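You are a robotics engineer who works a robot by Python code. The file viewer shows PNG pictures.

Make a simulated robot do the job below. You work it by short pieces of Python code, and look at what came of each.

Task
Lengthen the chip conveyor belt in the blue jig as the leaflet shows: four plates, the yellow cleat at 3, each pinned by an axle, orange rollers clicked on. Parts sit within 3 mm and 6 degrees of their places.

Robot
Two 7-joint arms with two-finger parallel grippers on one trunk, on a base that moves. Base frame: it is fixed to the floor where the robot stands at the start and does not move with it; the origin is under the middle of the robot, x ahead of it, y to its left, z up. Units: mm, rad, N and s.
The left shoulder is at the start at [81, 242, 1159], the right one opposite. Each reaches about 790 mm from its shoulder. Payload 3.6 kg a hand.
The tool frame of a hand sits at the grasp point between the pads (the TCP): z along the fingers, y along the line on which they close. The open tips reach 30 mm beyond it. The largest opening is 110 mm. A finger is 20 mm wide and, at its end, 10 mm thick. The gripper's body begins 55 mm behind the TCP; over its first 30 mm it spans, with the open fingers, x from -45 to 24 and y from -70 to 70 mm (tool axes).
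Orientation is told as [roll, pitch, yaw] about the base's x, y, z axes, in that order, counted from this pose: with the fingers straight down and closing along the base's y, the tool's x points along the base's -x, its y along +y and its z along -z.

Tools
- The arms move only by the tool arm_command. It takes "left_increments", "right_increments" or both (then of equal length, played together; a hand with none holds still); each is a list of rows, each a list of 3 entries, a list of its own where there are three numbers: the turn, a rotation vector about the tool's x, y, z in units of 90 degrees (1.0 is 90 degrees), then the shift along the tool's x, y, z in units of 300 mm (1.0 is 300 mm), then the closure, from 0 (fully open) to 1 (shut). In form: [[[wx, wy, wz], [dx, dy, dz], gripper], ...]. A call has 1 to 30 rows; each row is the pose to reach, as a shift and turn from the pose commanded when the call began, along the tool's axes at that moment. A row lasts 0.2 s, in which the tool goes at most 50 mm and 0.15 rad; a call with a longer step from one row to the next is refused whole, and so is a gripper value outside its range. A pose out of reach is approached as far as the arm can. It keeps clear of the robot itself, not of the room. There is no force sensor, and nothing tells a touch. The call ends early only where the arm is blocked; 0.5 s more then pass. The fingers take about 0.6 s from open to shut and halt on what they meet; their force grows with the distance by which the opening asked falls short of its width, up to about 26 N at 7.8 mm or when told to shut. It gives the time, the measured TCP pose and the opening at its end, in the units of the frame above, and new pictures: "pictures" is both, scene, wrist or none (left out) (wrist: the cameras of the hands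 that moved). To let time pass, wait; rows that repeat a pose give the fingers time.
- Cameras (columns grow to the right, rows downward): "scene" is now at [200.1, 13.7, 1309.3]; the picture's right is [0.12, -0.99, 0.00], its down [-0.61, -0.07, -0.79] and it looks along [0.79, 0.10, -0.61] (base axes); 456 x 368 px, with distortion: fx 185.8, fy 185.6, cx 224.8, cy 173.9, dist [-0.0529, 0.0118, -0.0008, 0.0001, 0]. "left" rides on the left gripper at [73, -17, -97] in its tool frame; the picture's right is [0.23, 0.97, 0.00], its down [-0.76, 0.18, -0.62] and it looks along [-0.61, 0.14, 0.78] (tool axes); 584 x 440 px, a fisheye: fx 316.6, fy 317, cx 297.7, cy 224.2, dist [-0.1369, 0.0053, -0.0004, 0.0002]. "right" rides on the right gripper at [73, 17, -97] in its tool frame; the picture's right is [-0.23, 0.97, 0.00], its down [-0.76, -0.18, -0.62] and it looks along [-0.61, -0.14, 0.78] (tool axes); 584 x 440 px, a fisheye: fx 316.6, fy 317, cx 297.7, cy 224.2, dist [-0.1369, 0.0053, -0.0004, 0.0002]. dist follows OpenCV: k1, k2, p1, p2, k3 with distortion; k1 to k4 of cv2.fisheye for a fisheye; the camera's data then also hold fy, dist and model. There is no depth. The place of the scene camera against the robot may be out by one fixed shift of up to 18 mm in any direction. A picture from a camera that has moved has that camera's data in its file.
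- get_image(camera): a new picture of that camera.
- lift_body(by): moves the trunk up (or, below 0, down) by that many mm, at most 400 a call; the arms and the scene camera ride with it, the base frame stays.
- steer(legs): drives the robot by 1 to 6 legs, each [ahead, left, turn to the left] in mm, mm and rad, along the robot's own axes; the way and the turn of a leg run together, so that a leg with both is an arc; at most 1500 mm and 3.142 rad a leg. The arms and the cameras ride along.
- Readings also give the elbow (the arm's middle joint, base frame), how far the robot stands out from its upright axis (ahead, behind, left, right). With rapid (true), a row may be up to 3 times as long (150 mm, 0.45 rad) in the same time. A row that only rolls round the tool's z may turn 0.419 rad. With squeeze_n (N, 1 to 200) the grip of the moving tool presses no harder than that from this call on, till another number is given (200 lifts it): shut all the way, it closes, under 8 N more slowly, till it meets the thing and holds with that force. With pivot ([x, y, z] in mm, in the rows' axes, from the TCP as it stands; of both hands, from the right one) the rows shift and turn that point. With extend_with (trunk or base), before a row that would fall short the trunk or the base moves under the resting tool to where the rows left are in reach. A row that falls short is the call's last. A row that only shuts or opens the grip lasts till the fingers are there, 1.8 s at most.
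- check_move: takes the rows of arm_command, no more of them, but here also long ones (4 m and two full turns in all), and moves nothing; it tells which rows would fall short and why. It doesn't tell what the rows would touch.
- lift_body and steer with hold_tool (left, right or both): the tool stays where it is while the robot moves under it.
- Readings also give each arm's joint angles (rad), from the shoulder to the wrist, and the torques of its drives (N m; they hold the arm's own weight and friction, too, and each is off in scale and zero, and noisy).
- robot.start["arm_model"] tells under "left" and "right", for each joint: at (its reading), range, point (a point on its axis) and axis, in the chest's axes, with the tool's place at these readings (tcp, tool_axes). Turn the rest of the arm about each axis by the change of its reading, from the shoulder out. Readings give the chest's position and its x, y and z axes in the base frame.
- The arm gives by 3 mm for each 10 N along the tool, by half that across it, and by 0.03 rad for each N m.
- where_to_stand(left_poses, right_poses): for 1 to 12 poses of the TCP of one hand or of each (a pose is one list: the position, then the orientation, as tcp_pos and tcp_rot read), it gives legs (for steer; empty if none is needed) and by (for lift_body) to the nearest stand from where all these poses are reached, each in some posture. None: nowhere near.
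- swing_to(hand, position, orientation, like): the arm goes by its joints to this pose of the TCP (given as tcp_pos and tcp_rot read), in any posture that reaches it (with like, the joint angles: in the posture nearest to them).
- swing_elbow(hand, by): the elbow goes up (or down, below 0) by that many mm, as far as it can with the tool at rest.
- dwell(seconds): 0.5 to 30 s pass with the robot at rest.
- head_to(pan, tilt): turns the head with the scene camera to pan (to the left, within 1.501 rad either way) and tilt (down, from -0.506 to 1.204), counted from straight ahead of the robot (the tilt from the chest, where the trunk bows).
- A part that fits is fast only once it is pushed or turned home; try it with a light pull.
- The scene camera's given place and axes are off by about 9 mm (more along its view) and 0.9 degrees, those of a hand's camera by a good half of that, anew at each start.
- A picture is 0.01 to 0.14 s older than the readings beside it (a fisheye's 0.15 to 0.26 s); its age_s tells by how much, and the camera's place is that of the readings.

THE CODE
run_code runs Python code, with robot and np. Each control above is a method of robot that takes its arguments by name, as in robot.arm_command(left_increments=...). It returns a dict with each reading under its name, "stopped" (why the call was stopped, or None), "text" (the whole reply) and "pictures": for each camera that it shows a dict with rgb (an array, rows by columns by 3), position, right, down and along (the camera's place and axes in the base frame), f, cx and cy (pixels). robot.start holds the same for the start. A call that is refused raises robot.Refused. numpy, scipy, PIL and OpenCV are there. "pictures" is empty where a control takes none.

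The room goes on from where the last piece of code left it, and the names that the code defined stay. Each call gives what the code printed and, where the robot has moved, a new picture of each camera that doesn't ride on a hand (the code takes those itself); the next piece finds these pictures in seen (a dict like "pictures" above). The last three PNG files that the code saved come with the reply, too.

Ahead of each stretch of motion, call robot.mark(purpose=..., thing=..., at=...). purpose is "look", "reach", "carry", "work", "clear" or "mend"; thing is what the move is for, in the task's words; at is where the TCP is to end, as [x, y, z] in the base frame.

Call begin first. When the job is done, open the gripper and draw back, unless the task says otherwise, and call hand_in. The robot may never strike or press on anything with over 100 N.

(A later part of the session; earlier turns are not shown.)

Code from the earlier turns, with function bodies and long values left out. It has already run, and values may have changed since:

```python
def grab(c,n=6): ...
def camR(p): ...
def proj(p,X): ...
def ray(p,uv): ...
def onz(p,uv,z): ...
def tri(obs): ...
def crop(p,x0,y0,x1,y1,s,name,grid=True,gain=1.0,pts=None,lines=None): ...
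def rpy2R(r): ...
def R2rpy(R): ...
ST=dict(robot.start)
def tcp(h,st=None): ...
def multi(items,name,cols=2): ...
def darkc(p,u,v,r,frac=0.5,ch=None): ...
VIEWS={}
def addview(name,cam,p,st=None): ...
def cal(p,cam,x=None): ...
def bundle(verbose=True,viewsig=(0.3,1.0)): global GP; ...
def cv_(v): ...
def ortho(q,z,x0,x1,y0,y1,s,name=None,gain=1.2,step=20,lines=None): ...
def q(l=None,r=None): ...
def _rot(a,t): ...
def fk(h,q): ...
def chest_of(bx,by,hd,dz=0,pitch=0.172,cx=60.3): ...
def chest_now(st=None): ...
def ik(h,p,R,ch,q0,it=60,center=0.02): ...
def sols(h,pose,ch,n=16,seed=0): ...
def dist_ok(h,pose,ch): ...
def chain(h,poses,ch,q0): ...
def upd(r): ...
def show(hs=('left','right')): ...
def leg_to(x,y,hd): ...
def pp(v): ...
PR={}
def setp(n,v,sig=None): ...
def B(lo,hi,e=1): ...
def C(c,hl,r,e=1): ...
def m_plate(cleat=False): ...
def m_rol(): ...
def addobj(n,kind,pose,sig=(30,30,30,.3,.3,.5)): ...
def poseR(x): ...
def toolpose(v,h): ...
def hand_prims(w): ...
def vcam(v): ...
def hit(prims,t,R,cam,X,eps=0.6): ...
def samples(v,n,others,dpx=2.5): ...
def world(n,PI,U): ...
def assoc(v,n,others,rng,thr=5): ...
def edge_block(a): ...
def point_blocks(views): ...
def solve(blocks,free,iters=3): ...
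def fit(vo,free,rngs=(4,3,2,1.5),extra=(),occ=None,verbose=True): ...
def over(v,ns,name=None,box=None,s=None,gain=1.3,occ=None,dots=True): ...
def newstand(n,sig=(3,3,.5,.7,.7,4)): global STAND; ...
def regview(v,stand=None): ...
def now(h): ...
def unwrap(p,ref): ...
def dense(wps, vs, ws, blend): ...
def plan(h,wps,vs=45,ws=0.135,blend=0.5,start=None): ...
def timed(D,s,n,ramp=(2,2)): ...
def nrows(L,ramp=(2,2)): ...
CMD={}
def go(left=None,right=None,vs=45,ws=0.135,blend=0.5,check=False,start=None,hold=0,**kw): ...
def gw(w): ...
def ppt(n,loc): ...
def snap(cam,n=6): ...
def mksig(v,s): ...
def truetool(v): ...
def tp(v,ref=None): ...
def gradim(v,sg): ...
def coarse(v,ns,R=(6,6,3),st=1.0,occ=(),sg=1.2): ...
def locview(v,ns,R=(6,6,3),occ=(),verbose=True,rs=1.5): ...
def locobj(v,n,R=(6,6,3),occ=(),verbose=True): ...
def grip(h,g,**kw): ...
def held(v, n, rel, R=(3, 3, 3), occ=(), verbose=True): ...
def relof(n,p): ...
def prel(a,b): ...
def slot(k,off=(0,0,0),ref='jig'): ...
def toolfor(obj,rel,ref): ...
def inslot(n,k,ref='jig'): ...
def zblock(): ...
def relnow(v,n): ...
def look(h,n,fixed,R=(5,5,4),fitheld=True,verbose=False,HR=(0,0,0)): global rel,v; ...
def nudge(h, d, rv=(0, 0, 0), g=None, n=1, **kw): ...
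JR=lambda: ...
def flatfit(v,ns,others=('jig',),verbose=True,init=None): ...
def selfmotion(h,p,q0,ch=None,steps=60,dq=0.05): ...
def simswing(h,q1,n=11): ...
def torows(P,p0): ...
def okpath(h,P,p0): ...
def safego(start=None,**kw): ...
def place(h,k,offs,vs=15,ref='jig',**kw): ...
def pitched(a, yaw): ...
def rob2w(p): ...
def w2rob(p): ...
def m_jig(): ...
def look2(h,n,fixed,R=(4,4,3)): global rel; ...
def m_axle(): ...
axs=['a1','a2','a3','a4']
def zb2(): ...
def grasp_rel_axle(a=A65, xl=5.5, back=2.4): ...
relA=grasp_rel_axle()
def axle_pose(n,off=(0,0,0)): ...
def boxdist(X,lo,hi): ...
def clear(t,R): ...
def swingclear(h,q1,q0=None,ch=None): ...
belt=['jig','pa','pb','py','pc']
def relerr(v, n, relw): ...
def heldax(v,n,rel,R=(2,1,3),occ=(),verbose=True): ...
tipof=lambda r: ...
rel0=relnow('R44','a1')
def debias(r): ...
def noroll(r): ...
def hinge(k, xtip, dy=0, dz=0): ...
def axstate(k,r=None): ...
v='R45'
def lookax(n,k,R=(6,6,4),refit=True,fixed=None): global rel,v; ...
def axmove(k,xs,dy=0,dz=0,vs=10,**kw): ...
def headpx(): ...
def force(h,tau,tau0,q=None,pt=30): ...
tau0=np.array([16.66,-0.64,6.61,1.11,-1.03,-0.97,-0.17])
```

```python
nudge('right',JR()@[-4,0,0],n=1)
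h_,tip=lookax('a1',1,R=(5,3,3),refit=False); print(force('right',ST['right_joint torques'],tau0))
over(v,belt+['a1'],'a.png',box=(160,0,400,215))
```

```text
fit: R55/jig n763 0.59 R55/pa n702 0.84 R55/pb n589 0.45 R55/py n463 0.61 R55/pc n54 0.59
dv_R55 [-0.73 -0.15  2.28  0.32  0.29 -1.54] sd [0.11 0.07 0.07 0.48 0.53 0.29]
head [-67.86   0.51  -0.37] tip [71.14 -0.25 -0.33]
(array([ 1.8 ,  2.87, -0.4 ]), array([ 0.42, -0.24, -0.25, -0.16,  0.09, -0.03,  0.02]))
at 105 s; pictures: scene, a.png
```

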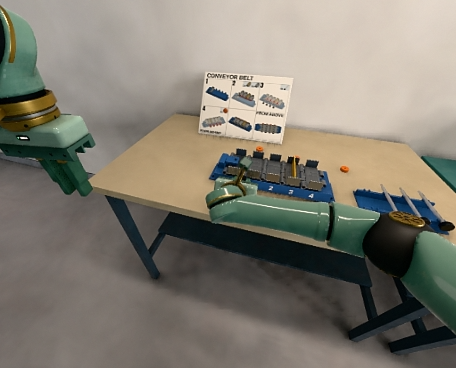

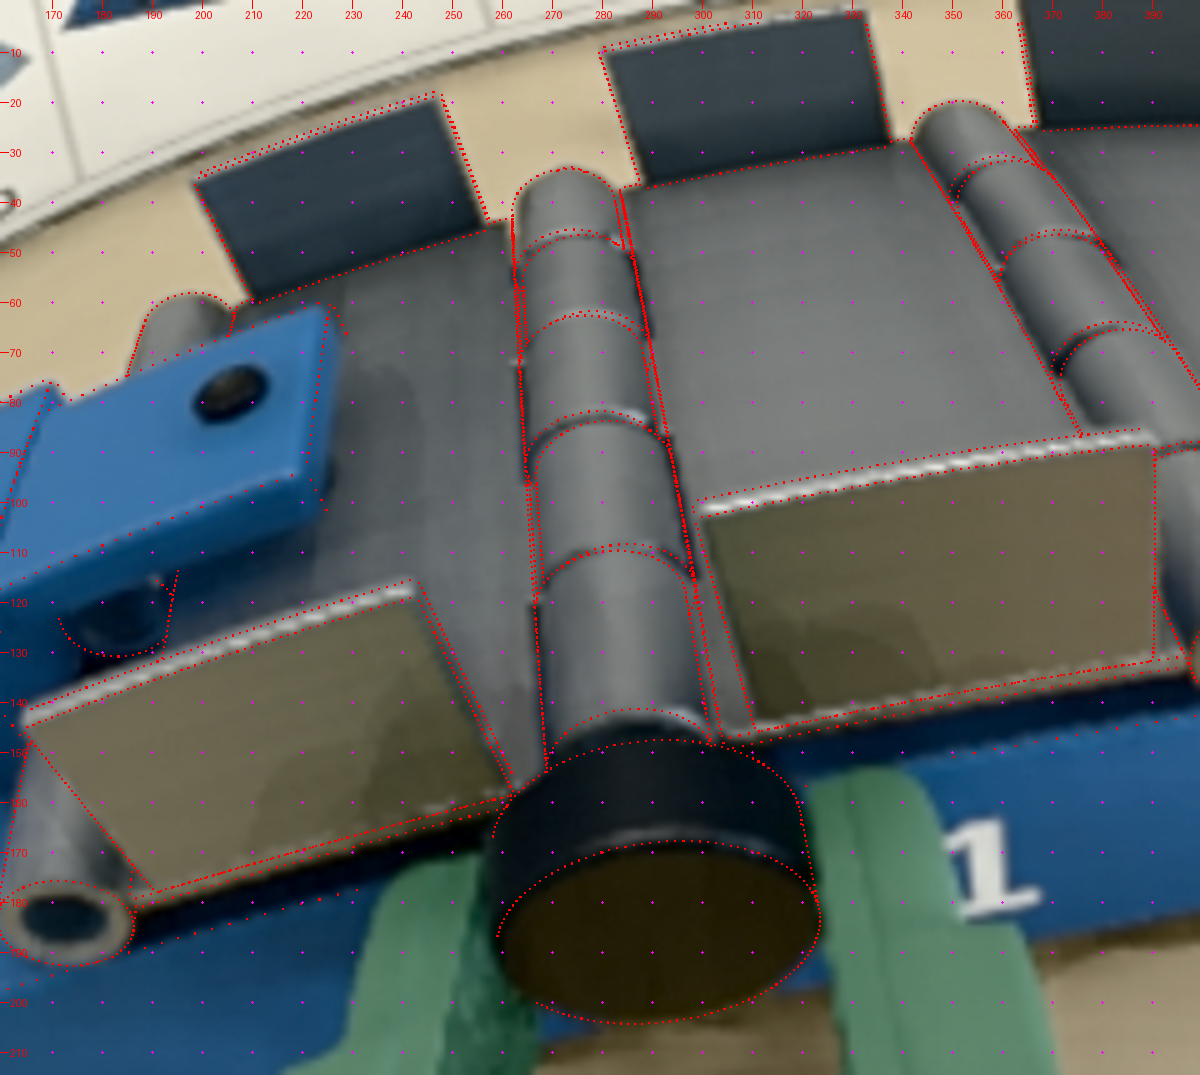

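```python
robot.mark(purpose='work',thing='first axle',at=CMD['right'][:3].tolist())
grip('right',gw(35)); nudge('right',JR()@[-3,0,0]); grip('right',1.0)
v=snap('right'); locview(v,belt,R=(5,3,3),occ=['a1'],rs=3,verbose=False)
def fitin(n,k,x0,verbose=False):
    # axle in its hinge: only its place along the hinge is free
    p,_=hinge(k,x0+139); setp(n,np.r_[p,0,0,PR['jig'][5]],[4,.5,.3,1e-6,.002,.003]); d,sc=coarse(v,[n],(4,0,0),st=.5,occ=belt); PR[n][:3]+=d
    fit({v:[n]},[n],(3,2,1.5),occ=belt,verbose=verbose); o=JR().T@(PR[n][:3]-PR['jig'][:3])-[0,31.75-63.5*k,0]; print(n,'head at',o); return o
o=fitin('a1',1,-68); rel=noroll(relnow(v,'a1')); print(relerr(v,'a1',relA))
over(v,belt+['a1'],'a.png',box=(160,0,400,215))
```

```text
width 35.0
width 28.8
a1 head at [-68.68   0.05   0.3 ]
(array([1.58, 0.08, 0.86]), array([ 0.2 , -0.1 ,  0.38]))
at 106 s; pictures: scene, a.png
```

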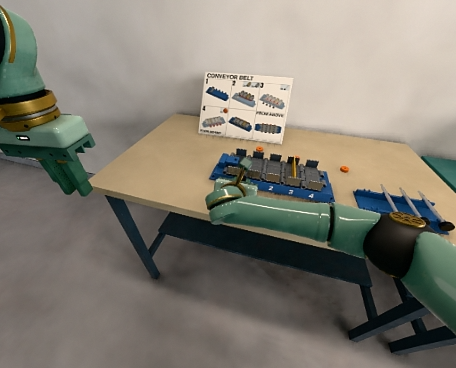

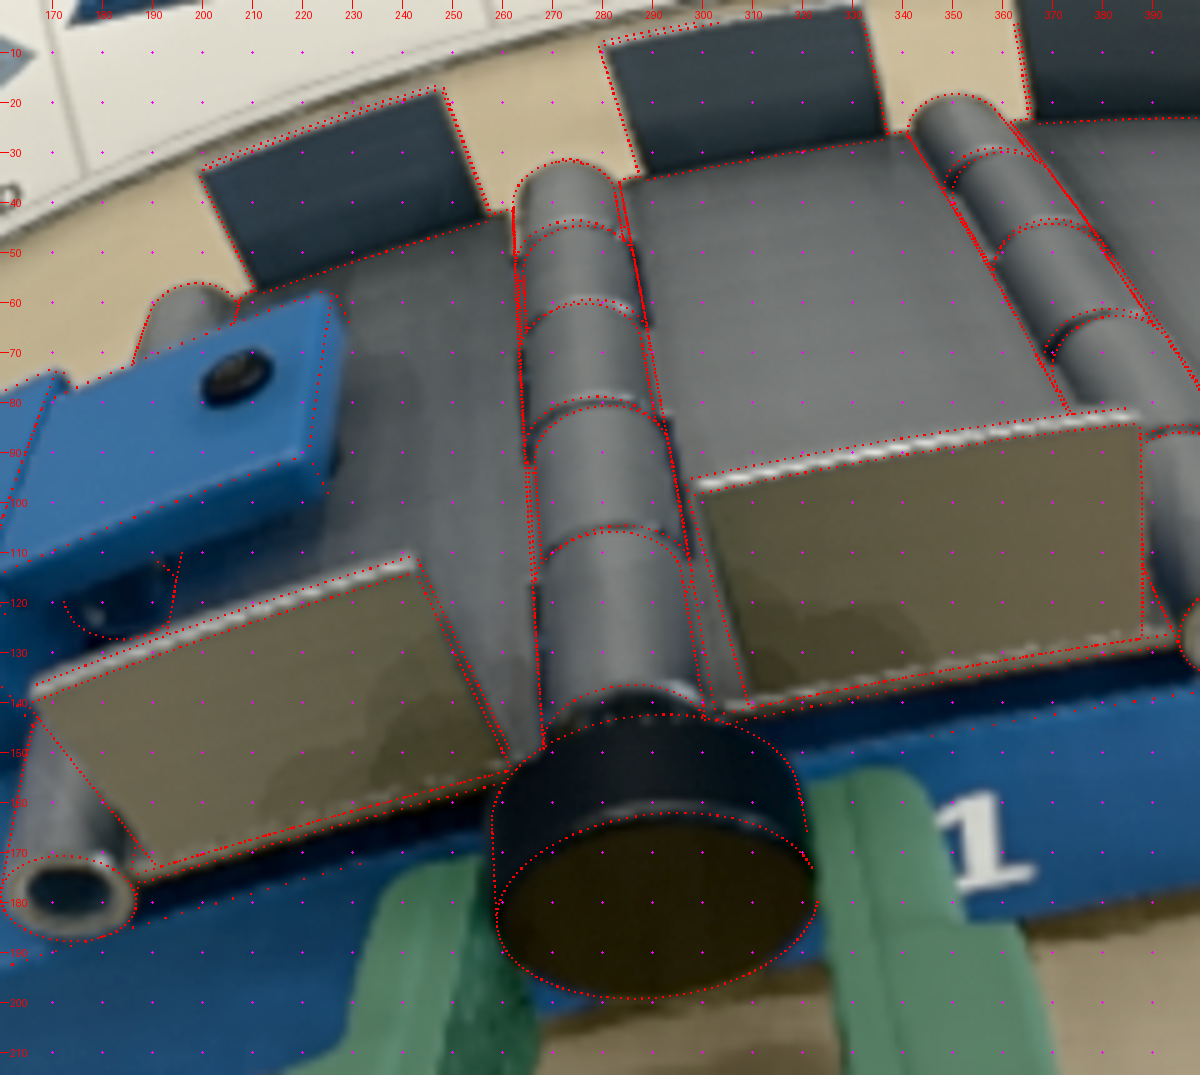

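```python
nudge('right',JR()@[19.5,0,0],n=4)
print(force('right',ST['right_joint torques'],tau0))
v=snap('right'); locview(v,belt,R=(5,3,3),occ=['a1'],rs=3,verbose=False); o=fitin('a1',1,-61); print(relerr(v,'a1',relA))
over(v,belt+['a1'],'a.png',box=(160,0,400,215))
```

```text
(array([25.48,  9.87, -1.93]), array([ 0.73, -0.27, -0.04, -0.23,  0.25, -0.02,  0.02]))
a1 head at [-60.41   0.2    0.11]
(array([1.28, 0.22, 0.6 ]), array([ 0.34, -0.48,  0.51]))
at 108 s; pictures: scene, a.png
```

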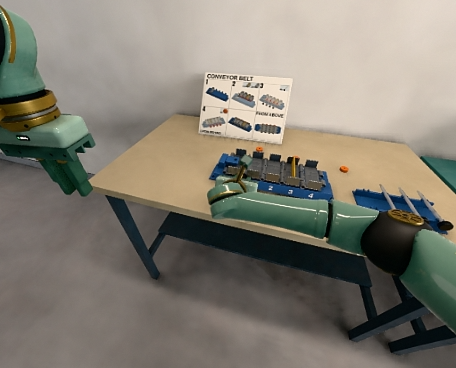

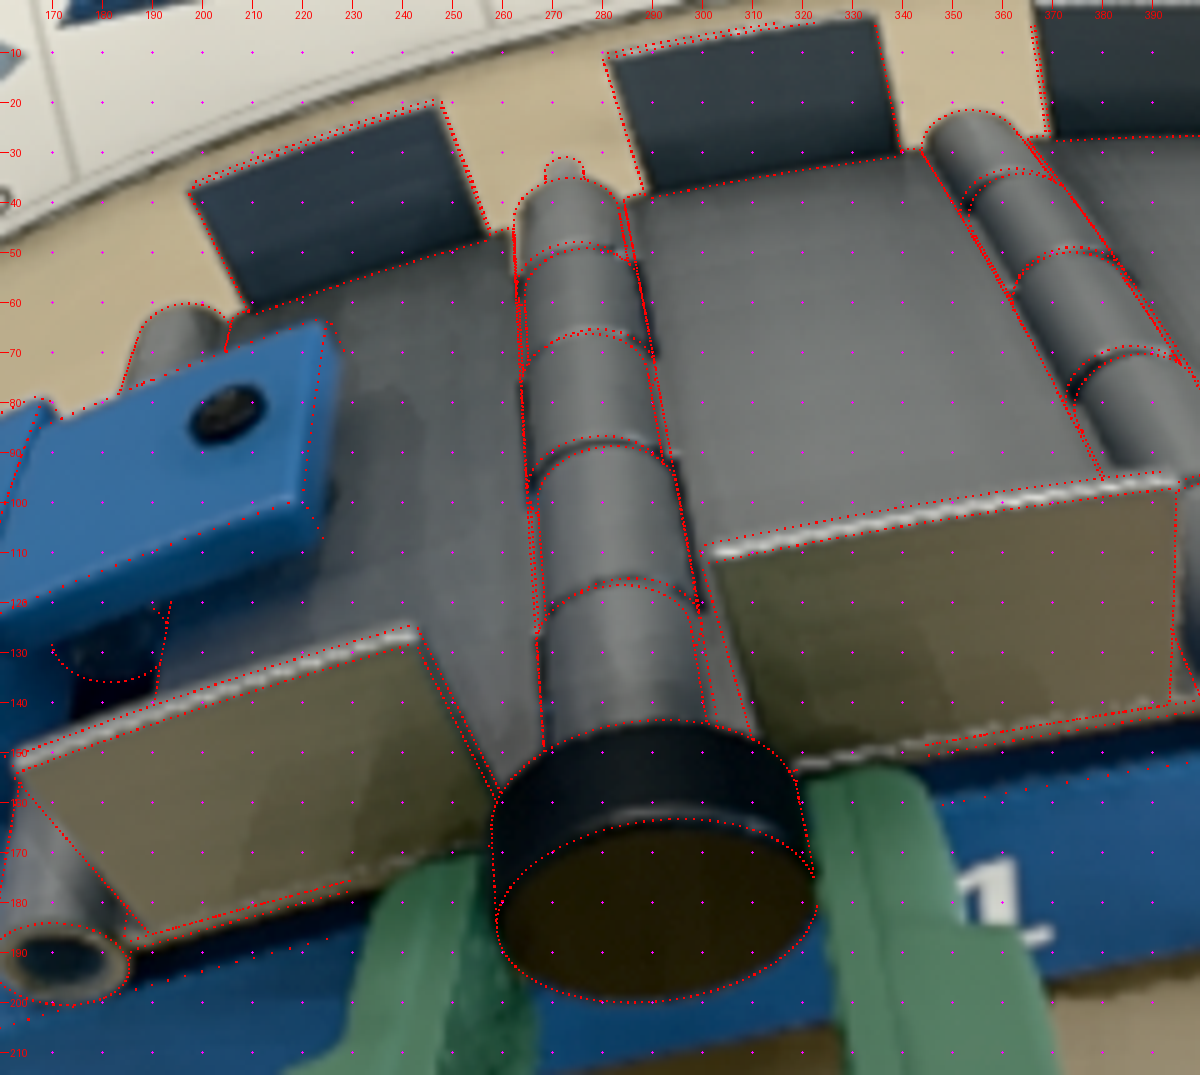

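```python
nudge('right',JR()@[-14.5,0,0],n=3)
print(force('right',ST['right_joint torques'],tau0))
v=snap('right'); locview(v,belt,R=(5,3,3),occ=['a1'],rs=3,verbose=False); o=fitin('a1',1,-62); print(relerr(v,'a1',relA))
over(v,belt+['a1'],'a.png',box=(160,0,400,215))
```

```text
(array([-0.24,  2.6 , -2.69]), array([ 0.04, -0.84, -0.64, -0.56, -0.06, -0.14,  0.02]))
a1 head at [-62.23   0.38   0.06]
(array([0.77, 0.18, 0.69]), array([ 0.22, -0.06,  0.5 ]))
at 109 s; pictures: scene, a.png
```

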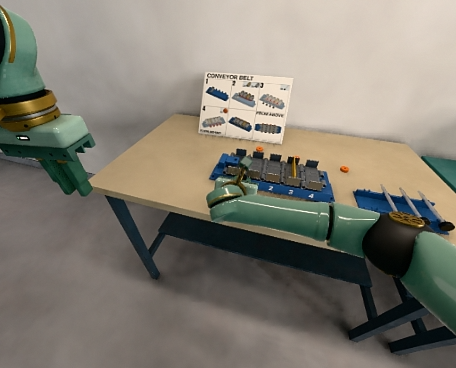

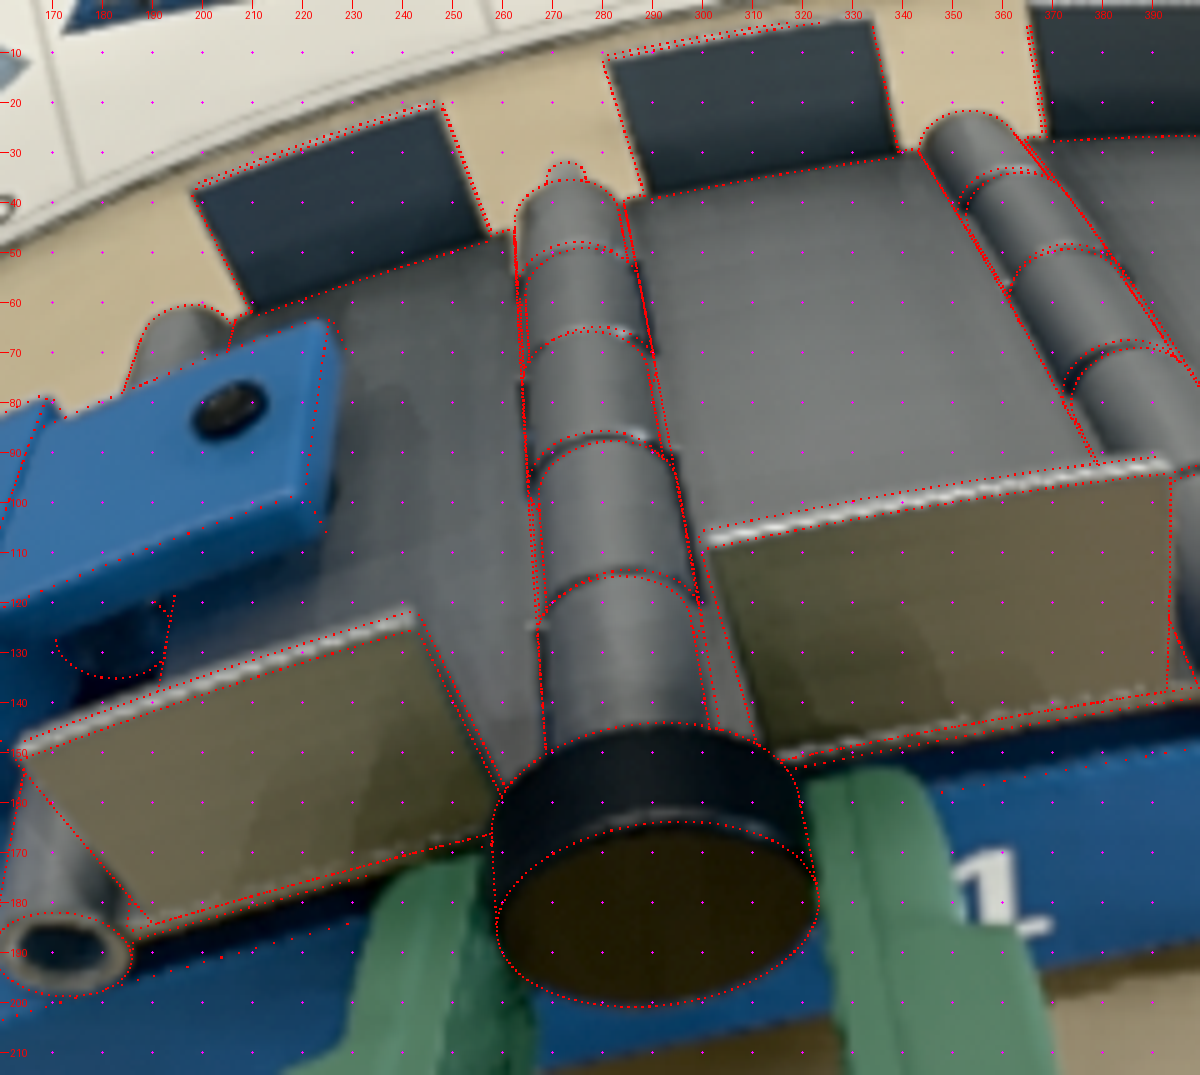

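```python
nudge('right',JR()@[8.5,0,0],n=2)
robot.mark(purpose='clear',thing='first axle',at=(CMD['right'][:3]+[-30,0,15]).tolist())
grip('right',gw(40))
s=CMD['right'].copy(); s[:3]-=JR()@[1.5,0,0]
safego(right=[np.r_[s[:3]+JR()@[-28,0,14],s[3:]]],start={'right':s},vs=20)
v=snap('right'); locview(v,belt,R=(5,4,4),occ=['a1'],rs=3,verbose=False); o=fitin('a1',1,-60.5)
flatfit(v,{'pa':1,'pb':2,'py':3},others=('jig','a1','pc'),verbose=False)
over(v,belt+['a1'],'a.png',box=(140,0,560,215))
relA2=grasp_rel_axle(back=3.0)
def reach_axle(n,name):
    global v
    s=tp(v,CMD['right']); pre=toolfor(axle_pose(n,(-24,0,32)),relA2,s); G=toolfor(axle_pose(n),relA2,s)
    robot.mark(purpose='reach',thing=name,at=G[:3].tolist())
    mid=np.r_[min(s[0],pre[0])-8,s[1]-45,max(s[2],pre[2])+14,s[3:],gw(42)]; mid2=np.r_[pre[0]-8,pre[1]+45,pre[2]+16,pre[3:],gw(42)]
    safego(right=[mid,mid2,np.r_[pre,gw(42)]],start={'right':s})
    left=[a for a in axs if a>=n]
    v=snap('right'); locview(v,left+['jig','pc'],rs=3,R=(7,7,4),occ=['py']); print(relerr(v,n,relA2))
reach_axle('a2','second axle')
over(v,axs[1:]+['jig'],'b.png',box=(0,0,584,300),s=2)
```

```text
STOPPED: stopped in row 1 (right hand): the arm was blocked; the commanded pose is now the measured one
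width 40.1
right 3 rows; err [2.24 2.08 0.85] [ -1.   -1.  -10.6] w 40.1 q [ 1.36  0.04 -1.59  1.42  0.65 -1.85 -0.91]
a1 head at [-60.41   0.34   0.05]
pa vs place 1 [ 0.37  0.16 -0.01] deg [-0.01 -0.   -0.18]
pb vs place 2 [ 0.6   0.87 -0.01] deg [-0.   -0.01 -0.  ]
py vs place 3 [ 0.52  1.46 -0.  ] deg [ 0.    0.   -0.11]
right 12 rows; err [ 2.73 -1.18  3.66] [ 0.  -2.5  5.6] w 42.1 q [ 1.33  1.46 -1.67  2.07  0.13 -0.87 -1.2 ]
fit: R60/a2 n247 0.15 R60/a3 n234 0.19 R60/a4 n231 0.16 R60/jig n160 0.34 R60/pc n366 0.37
dv_R60 [-1.29 -0.68 -0.11  0.46 -1.7  -0.15] sd [0.11 0.18 0.12 1.   0.42 0.33]
(array([ 22.11,   1.16, -35.59]), array([ 0.05, -0.15, -0.38]))
at 114 s; pictures: scene, a.png, b.png
```

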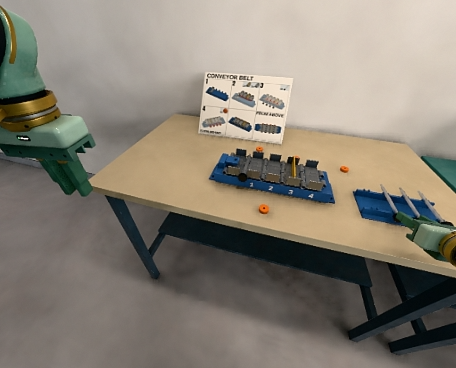

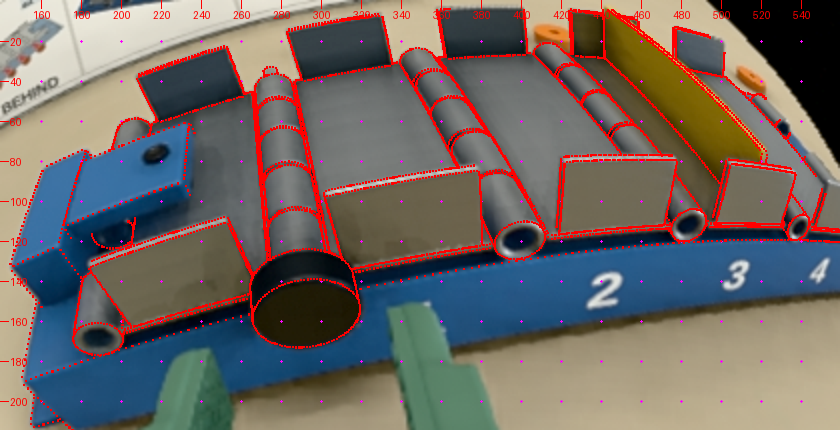

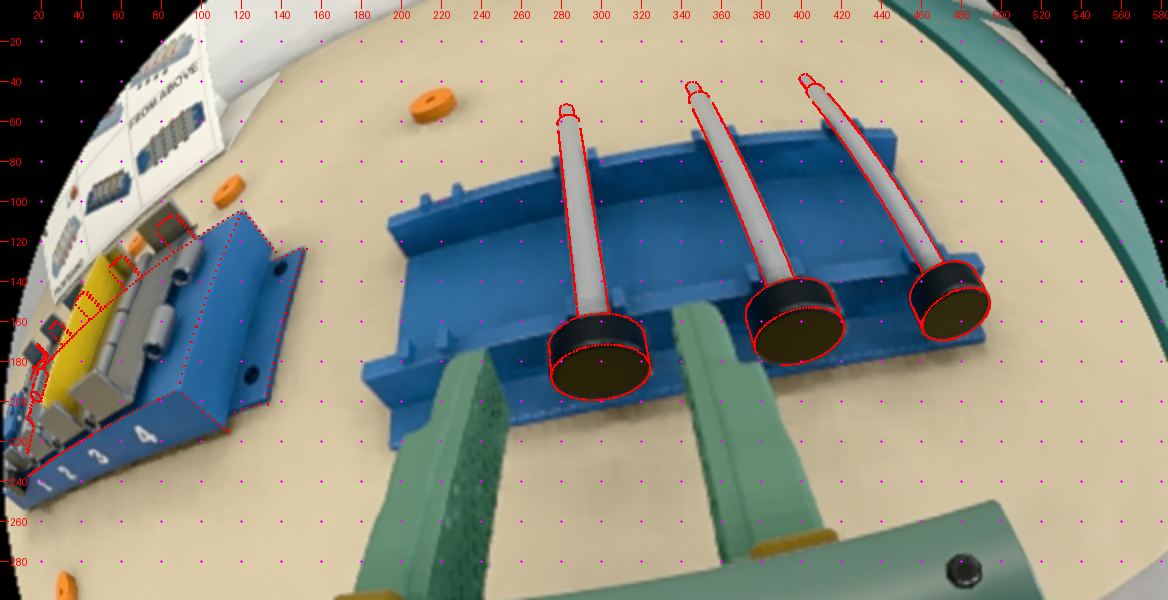

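```python
relA2=grasp_rel_axle(back=3.2)
def take_axle(n,name):
    global v,rel,rel0
    s=tp(v,CMD['right']); G=toolfor(axle_pose(n),relA2,s)
    safego(right=[np.r_[toolfor(axle_pose(n,(-7,0,10)),relA2,s),gw(40)],np.r_[G,gw(37)]],start={'right':s},vs=20)
    left=[a for a in axs if a>=n]
    v=snap('right'); locview(v,left+['jig','pc'],rs=3,R=(4,4,3),occ=['py']); e,er=relerr(v,n,relA2); print('grasp error',e,er)
    assert np.abs(e).max()<4
    rel0=relnow(v,n); rack=PR[n].copy(); r0=heldax(v,n,rel0,R=(0,0,0),verbose=False); bias=(r0[0]-rel0[0],rel0[1].T@r0[1]); print('bias',relA[1].T@bias[0])
    s=tp(v,CMD['right'])
    if abs(e[0])>1.0 or abs(e[2])>1.5: nudge('right',JR()@(e*[1,1,1]),g=gw(33)); s[:3]+=JR()@e
    grip('right',1.0)
    robot.mark(purpose='carry',thing=name,at=(s[:3]+[0,0,35]).tolist())
    safego(right=[np.r_[s[:3]+[-3,0,35],s[3:]]],start={'right':s},vs=22)
    v=snap('right'); r=heldax(v,n,relA2); rel=noroll(debias(r)); print('held',relA2[1].T@(rel[0]-relA2[0]),'tip',relA2[1].T@(tipof(rel)-tipof(relA2)))
take_axle('a2','second axle')
over(v,['a2'],'b.png',box=(210,10,420,260))
```

```text
right 4 rows; err [-0.83  0.84 -3.24] [-4.   1.5 -7.4] w 36.5 q [ 1.34  1.34 -1.76  1.93  0.01 -0.85 -1.06]
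fit: R61/a2 n291 0.17 R61/a3 n284 0.17 R61/a4 n257 0.19 R61/jig n69 0.42 R61/pc n373 0.38
dv_R61 [-0.56 -0.2  -0.37  0.25 -0.95 -3.11] sd [0.08 0.11 0.09 0.77 0.36 0.3 ]
grasp error [-0.91  0.68  2.99] [-0.02  0.08  0.25]
bias [-0.53 -0.18  0.65]
width 28.6
right 3 rows; err [-2.21 -0.99  2.2 ] [ 1.  -3.6 -1.2] w 28.6 q [ 1.41  1.41 -1.72  2.01  0.17 -0.86 -1.21]
fit: R62/a2 n286 0.20
a2 [ 555.26 -145.85  915.69] deg [0.   0.54 2.95] sd [0.2  0.07 0.26] [0.   0.14 0.05]
held [ 0.14  0.37 -1.23] tip [ 0.14  0.28 -1.27]
at 118 s; pictures: scene, b.png
```

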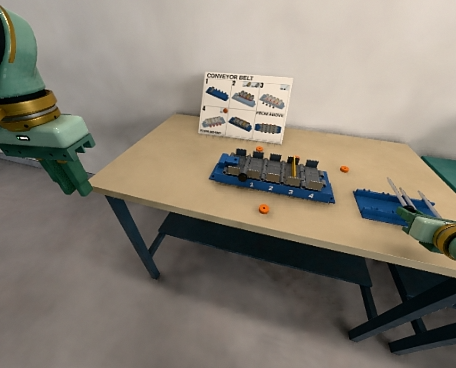

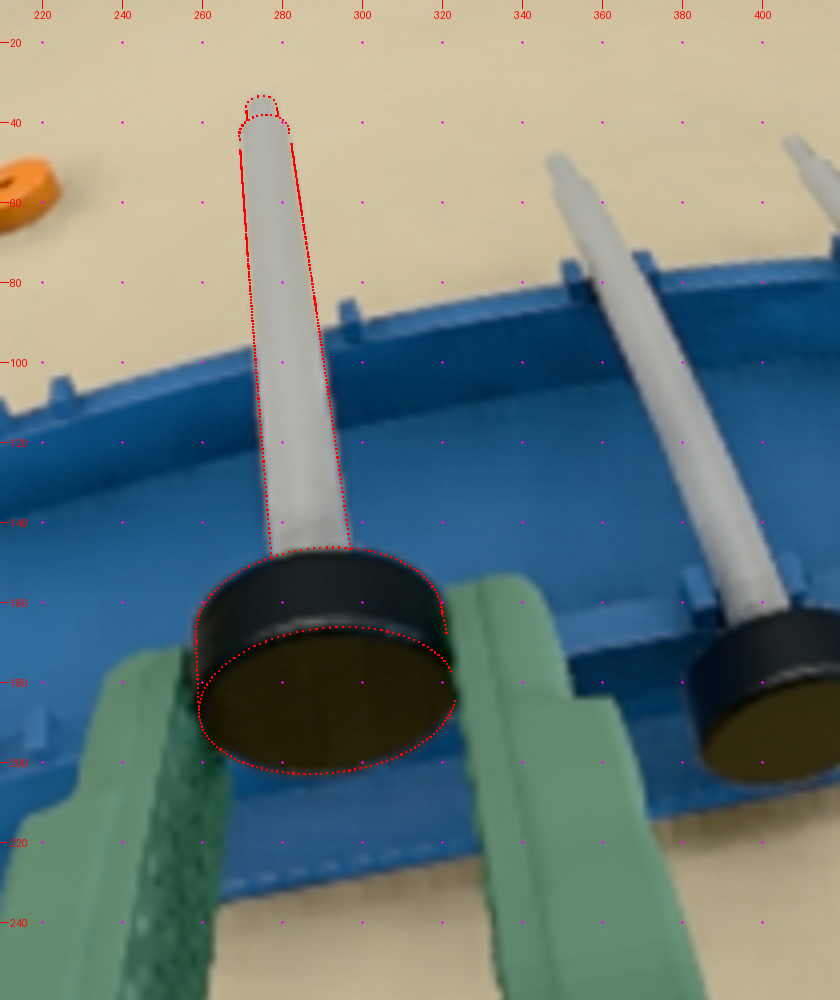

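```python
INS=['a1']
def carry_axle(n,k,name,dy):
    s=tp(v,CMD['right']); T=toolfor(hinge(k,-73,dy-1.5,0),rel,s)
    wps=[np.r_[s[0]-60,s[1]+25,s[2]+14,s[3:]],np.r_[T[0]-2,min(30,T[1]-90),T[2]+18,T[3:]],np.r_[T[0]-7,T[1]-28,T[2]+8,T[3:]],T]
    robot.mark(purpose='carry',thing=name,at=T[:3].tolist())
    safego(right=wps,start={'right':s})
    return lookax(n,k,fixed=belt+INS)
h_,tip=carry_axle('a2',2,'second axle',0.6)
axmove(2,[-62.5],0.7,0.0,vs=8)
h_,tip=lookax('a2',2,R=(3,3,3),fixed=belt+INS)
over(v,belt+INS+['a2'],'a.png',box=(160,0,400,110)); crop(VIEWS[v]['p'],235,0,315,65,14,'b.png',gain=1.2)
```

```text
right 12 rows; err [-1.69  0.72 -0.59] [-6.   9.2  0.7] w 28.6 q [ 1.07  0.23 -1.53  1.99  0.66 -2.4  -0.69]
fit: R63/jig n371 0.35 R63/pa n207 0.55 R63/pb n148 0.78 R63/py n131 0.63 R63/pc n109 0.65 R63/a1 n68 0.39
dv_R63 [-1.87  2.18 -0.35 -2.09  4.2   2.27] sd [0.35 0.33 0.31 1.46 0.89 0.81]
in-hand change: head [ 0.04 -0.08 -0.05] tip [ 0.04  0.05 -0.15]
head [-214.21    1.     -0.65] tip [-75.22   1.62  -0.16]
head [-214.25    1.08   -0.6 ] tip [-75.25   1.57  -0.  ]
right 3 rows; err [ 1.71  0.02 -1.09] [-3.   5.2 -8.3] w 28.6 q [ 1.11  0.24 -1.54  1.96  0.67 -2.35 -0.69]
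fit: R64/jig n395 0.37 R64/pa n253 0.54 R64/pb n174 0.65 R64/py n153 0.72 R64/pc n124 0.77 R64/a1 n71 0.35
dv_R64 [-0.07  0.48 -1.64 -2.72  0.87  0.69] sd [0.31 0.28 0.27 1.28 0.83 0.75]
in-hand change: head [-0.02  0.01  0.04] tip [-0.02 -0.1  -0.01]
head [-201.85   -0.18   -0.04] tip [-62.85  -0.56  -0.12]
head [-201.82   -0.19   -0.08] tip [-62.82  -0.46  -0.11]
at 122 s; pictures: scene, a.png, b.png
```

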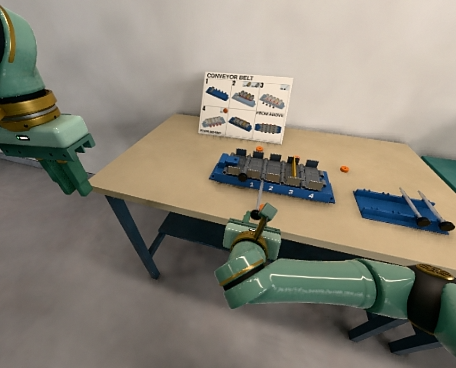

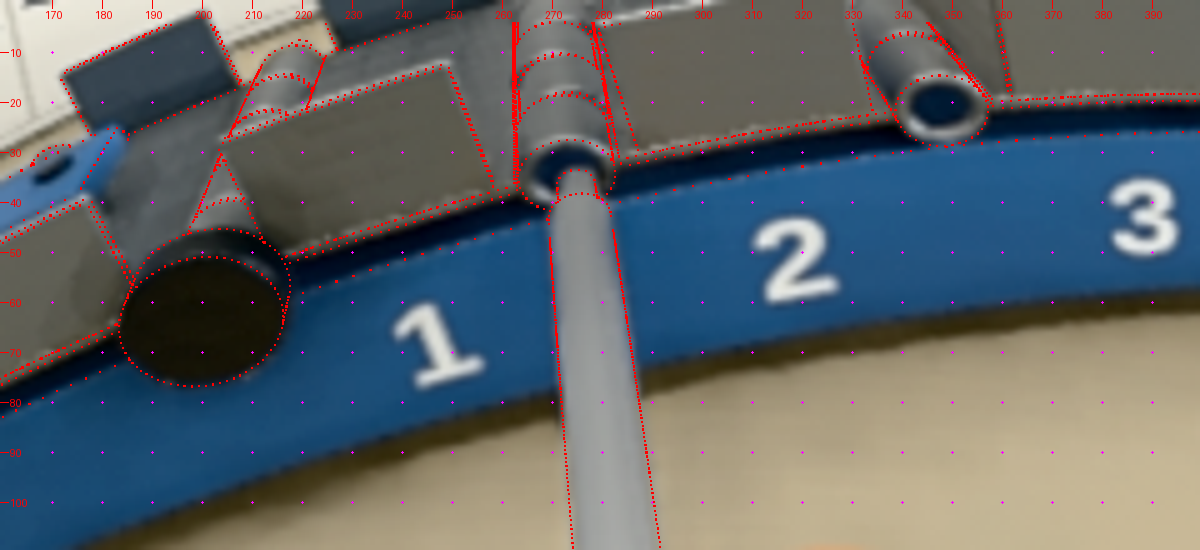

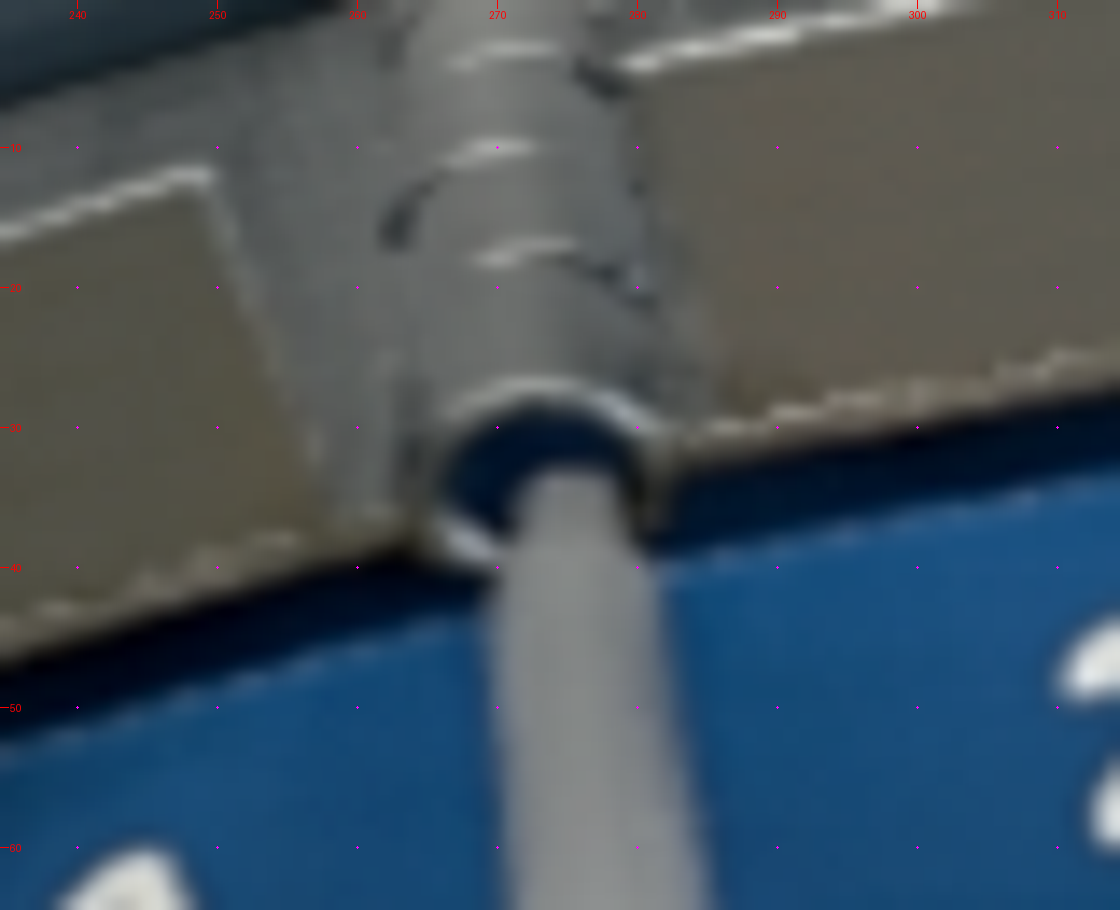

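```python
def insert_axle(n,k,name,dy):
    global v
    robot.mark(purpose='work',thing=name,at=toolfor(hinge(k,79),rel,CMD['right'])[:3].tolist())
    axmove(k,[-60,-38],dy,0.0,vs=8,blend=.25)
    h_,tip=lookax(n,k,R=(3,3,3),refit=False,fixed=belt+INS); f0=np.array(ST['right_joint torques'])
    if tip[0]<-42: return False
    axmove(k,[-12],dy,0.0,vs=12)
    h_,tip=lookax(n,k,R=(3,3,3),refit=False,fixed=belt+INS)
    if tip[0]<-16: return False
    axmove(k,[68],dy,0.0,vs=16)
    h_,tip=lookax(n,k,R=(4,3,3),refit=False,fixed=belt+INS); f0=np.array(ST['right_joint torques'])
    keep=PR[n].copy(); o=fitin(n,k,h_[0])
    if tip[0]<64 or abs(o[0]-h_[0])>2.5: return False
    axmove(k,[79+2.0],dy,0.0,vs=6)
    print('force',force('right',ST['right_joint torques'],f0)[0])
    h_,tip=lookax(n,k,R=(4,3,3),refit=False,fixed=belt+INS); o=fitin(n,k,-60.5)
    return True
print(insert_axle('a2',2,'second axle',0.5))
over(v,belt+INS+['a2'],'a.png',box=(140,0,460,215))
```

```text
right 5 rows; err [ 1.64 -0.08  0.21] [10.   7.2 11.7] w 28.6 q [ 1.17  0.25 -1.56  1.9   0.66 -2.23 -0.74]
fit: R65/jig n416 0.31 R65/pa n298 0.50 R65/pb n256 0.66 R65/py n224 0.50 R65/pc n188 0.55 R65/a1 n76 0.42
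dv_R65 [-0.57  1.04 -0.85 -2.05  3.76  0.57] sd [0.25 0.22 0.21 1.06 0.72 0.62]
head [-177.14    0.25   -0.16] tip [-38.14   0.56   0.15]
right 4 rows; err [ 1.69  0.14 -0.39] [-9.   2.2 -9.3] w 28.6 q [ 1.24  0.26 -1.59  1.83  0.66 -2.11 -0.76]
fit: R66/jig n453 0.31 R66/pa n324 0.42 R66/pb n348 0.68 R66/py n332 0.56 R66/pc n226 0.53 R66/a1 n83 0.33
dv_R66 [-0.48  1.73  0.19 -0.92  0.52  2.2 ] sd [0.21 0.17 0.16 0.86 0.63 0.51]
head [-151.13    0.87   -0.34] tip [-12.13   0.52  -0.44]
right 7 rows; err [0.42 1.46 0.41] [ -9.   -0.8 -12.3] w 28.6 q [ 1.37  0.24 -1.63  1.57  0.6  -1.76 -0.92]
fit: R67/jig n549 0.41 R67/pa n592 0.47 R67/pb n605 0.47 R67/py n645 0.42 R67/pc n398 0.36 R67/a1 n104 0.42
dv_R67 [ 0.    2.73 -1.16 -0.92 -2.01 -0.5 ] sd [0.09 0.07 0.06 0.44 0.4  0.24]
head [-73.39   0.78  -0.29] tip [65.61  0.46 -0.7 ]
a2 head at [-73.99   0.42   0.37]
right 4 rows; err [-1.76  0.42  0.51] [4.  2.2 9.7] w 28.6 q [ 1.38  0.24 -1.64  1.53  0.59 -1.7  -0.95]
force [10.71  1.47  1.06]
fit: R68/jig n577 0.44 R68/pa n608 0.63 R68/pb n601 0.45 R68/py n715 0.42 R68/pc n446 0.29 R68/a1 n109 0.55
dv_R68 [-0.79  0.77  0.38  1.62  0.8   0.  ] sd [0.08 0.06 0.05 0.4  0.38 0.21]
head [-60.12   0.77   0.36] tip [78.88  1.42  0.78]
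a2 head at [-60.44   0.42   0.65]
True
at 127 s; pictures: scene, a.png
```

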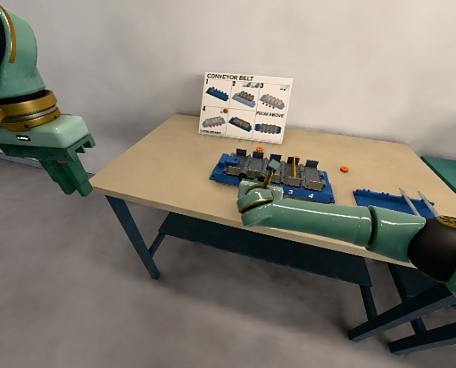

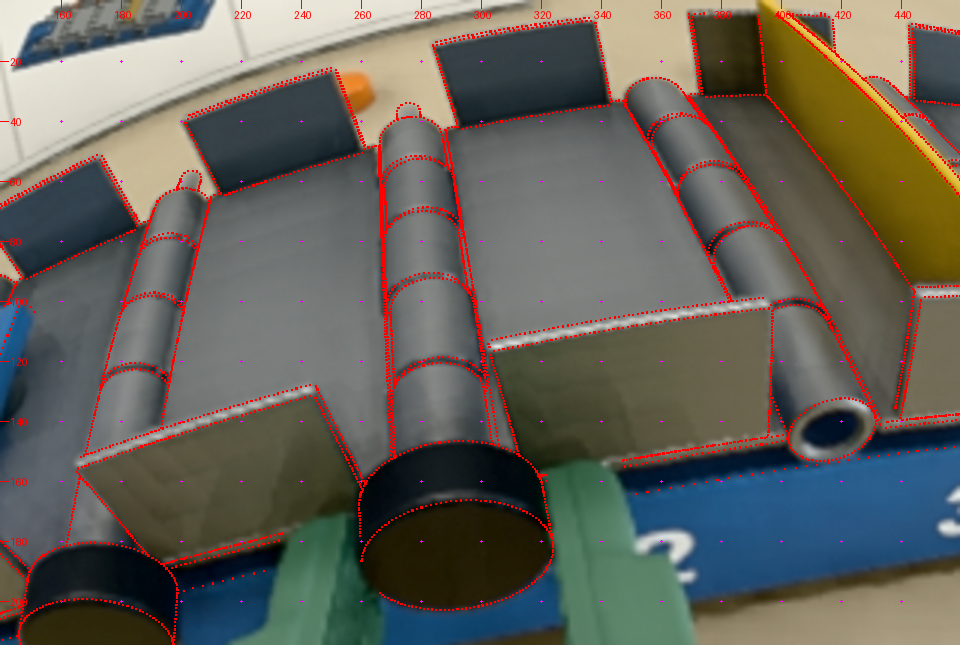

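```python
def leave_axle(n,k,name):
    global v
    robot.mark(purpose='clear',thing=name,at=(CMD['right'][:3]+[-30,0,15]).tolist())
    nudge('right',JR()@[-2.0,0,0],g=gw(40),n=2)
    if ST['right_grip_width']<38: grip('right',gw(40))
    s=tp(v,CMD['right'])
    safego(right=[np.r_[s[:3]+JR()@[-28,0,14],s[3:]]],start={'right':s},vs=20)
    v=snap('right'); locview(v,belt+INS,R=(5,4,4),occ=[n],rs=3,verbose=False); o=fitin(n,k,-60.5); INS.append(n)
    flatfit(v,{p:i+1 for i,p in enumerate(belt[1:]) if abs(i+1-k)<=1},others=['jig']+[p for i,p in enumerate(belt[1:]) if abs(i+1-k)>1]+INS,verbose=False)
leave_axle('a2',2,'second axle')
reach_axle('a3','third axle')
take_axle('a3','third axle')
over(v,['a3'],'b.png',box=(210,10,420,260))
```

```text
right 3 rows; err [3.54 0.4  1.54] [-4.9  1.2 -3.3] w 39.7 q [ 1.38  0.26 -1.61  1.66  0.65 -1.84 -0.9 ]
a2 head at [-60.97   0.88   0.26]
pa vs place 1 [ 0.76  0.88 -0.02] deg [ 0.01 -0.    0.07]
pb vs place 2 [ 0.62  0.96 -0.01] deg [-0.01  0.   -0.06]
py vs place 3 [0.58 0.96 0.03] deg [ 0.02 -0.01  0.43]
right 12 rows; err [-1.06 -0.68  2.78] [0.  4.5 1.9] w 41.4 q [ 1.35  1.56 -1.7   1.98  0.   -0.65 -1.19]
fit: R70/a3 n247 0.18 R70/a4 n234 0.14 R70/jig n77 0.39 R70/pc n317 0.39
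dv_R70 [-1.17  0.24  0.27  0.54 -0.13 -2.61] sd [0.14 0.24 0.17 1.35 0.56 0.43]
(array([ 24.11,   0.44, -34.71]), array([ 0.09,  0.05, -0.12]))
right 4 rows; err [-0.12 -1.56 -0.02] [0.  4.5 1.9] w 37.1 q [ 1.3   1.45 -1.71  1.83 -0.12 -0.62 -1.07]
fit: R71/a3 n291 0.23 R71/a4 n293 0.19 R71/jig n57 0.43 R71/pc n288 0.36
dv_R71 [-0.59 -0.67 -0.49  0.27 -0.6  -0.33] sd [0.09 0.15 0.12 1.09 0.45 0.39]
grasp error [-0.21  1.71 -0.74] [ 0.08 -0.04 -0.14]
bias [-0.81 -0.3   1.09]
width 28.9
right 3 rows; err [-1.73  1.4  -0.02] [-1.1 -0.8 -4.3] w 28.9 q [ 1.36  1.51 -1.68  1.92  0.07 -0.62 -1.26]
fit: R72/a3 n298 0.19
a3 [ 559.74 -204.39  918.3 ] deg [0.   0.46 3.9 ] sd [0.19 0.07 0.24] [0.   0.13 0.05]
held [-0.16  0.4  -0.12] tip [-0.17  1.72 -0.14]
at 135 s; pictures: scene, b.png
```

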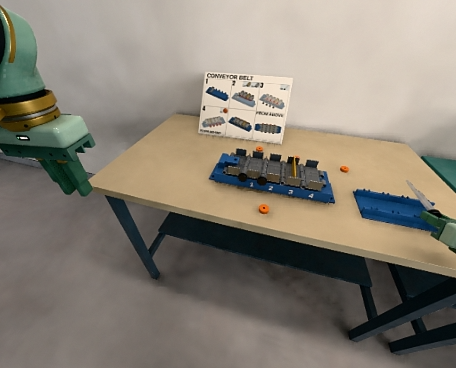

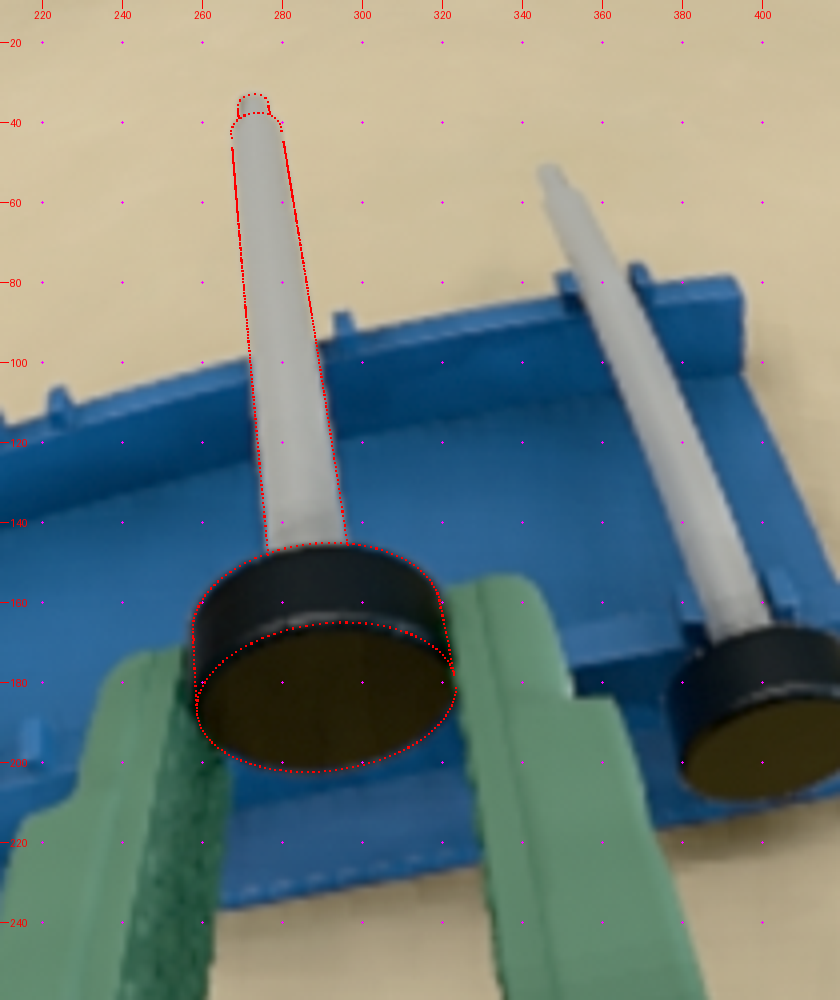

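```python
h_,tip=carry_axle('a3',3,'third axle',0.8)
axmove(3,[-62.5],1.0,0.0,vs=8)
h_,tip=lookax('a3',3,R=(3,3,3),fixed=belt+INS)
over(v,belt+INS+['a3'],'a.png',box=(160,0,400,110)); crop(VIEWS[v]['p'],235,0,315,65,14,'b.png',gain=1.2)
```

```text
right 12 rows; err [-0.1  2.6 -4. ] [ 1.   4.4 -2.2] w 28.9 q [ 1.1   0.43 -1.59  2.15  0.68 -2.38 -0.62]
fit: R73/jig n338 0.33 R73/pa n210 0.43 R73/pb n208 0.55 R73/py n156 0.54 R73/pc n126 0.88 R73/a1 n61 0.32 R73/a2 n69 0.45
dv_R73 [ 1.29  0.73 -2.   -2.97  1.86  0.21] sd [0.3  0.29 0.28 1.19 0.81 0.75]
in-hand change: head [ 0.15  0.11 -0.19] tip [ 0.16 -0.08 -0.47]
head [-213.47    0.9    -2.79] tip [-74.47   0.15  -3.35]
head [-213.62    0.79   -2.6 ] tip [-74.62   0.23  -2.88]
right 3 rows; err [ 1.62 -1.9  -0.1 ] [ 3.   4.4 -2.2] w 28.9 q [ 1.16  0.44 -1.61  2.13  0.7  -2.33 -0.63]
fit: R74/jig n351 0.29 R74/pa n235 0.39 R74/pb n243 0.55 R74/py n195 0.50 R74/pc n166 0.70 R74/a1 n65 0.22 R74/a2 n70 0.43
dv_R74 [-0.78  3.57 -2.29 -2.14  0.3  -0.92] sd [0.28 0.26 0.25 1.07 0.77 0.71]
in-hand change: head [ 0.13 -0.03 -0.18] tip [ 0.13  0.02 -0.44]
head [-202.43   -0.77   -0.7 ] tip [-63.43  -1.49  -1.06]
head [-202.56   -0.74   -0.52] tip [-63.56  -1.5   -0.62]
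at 139 s; pictures: scene, a.png, b.png
```

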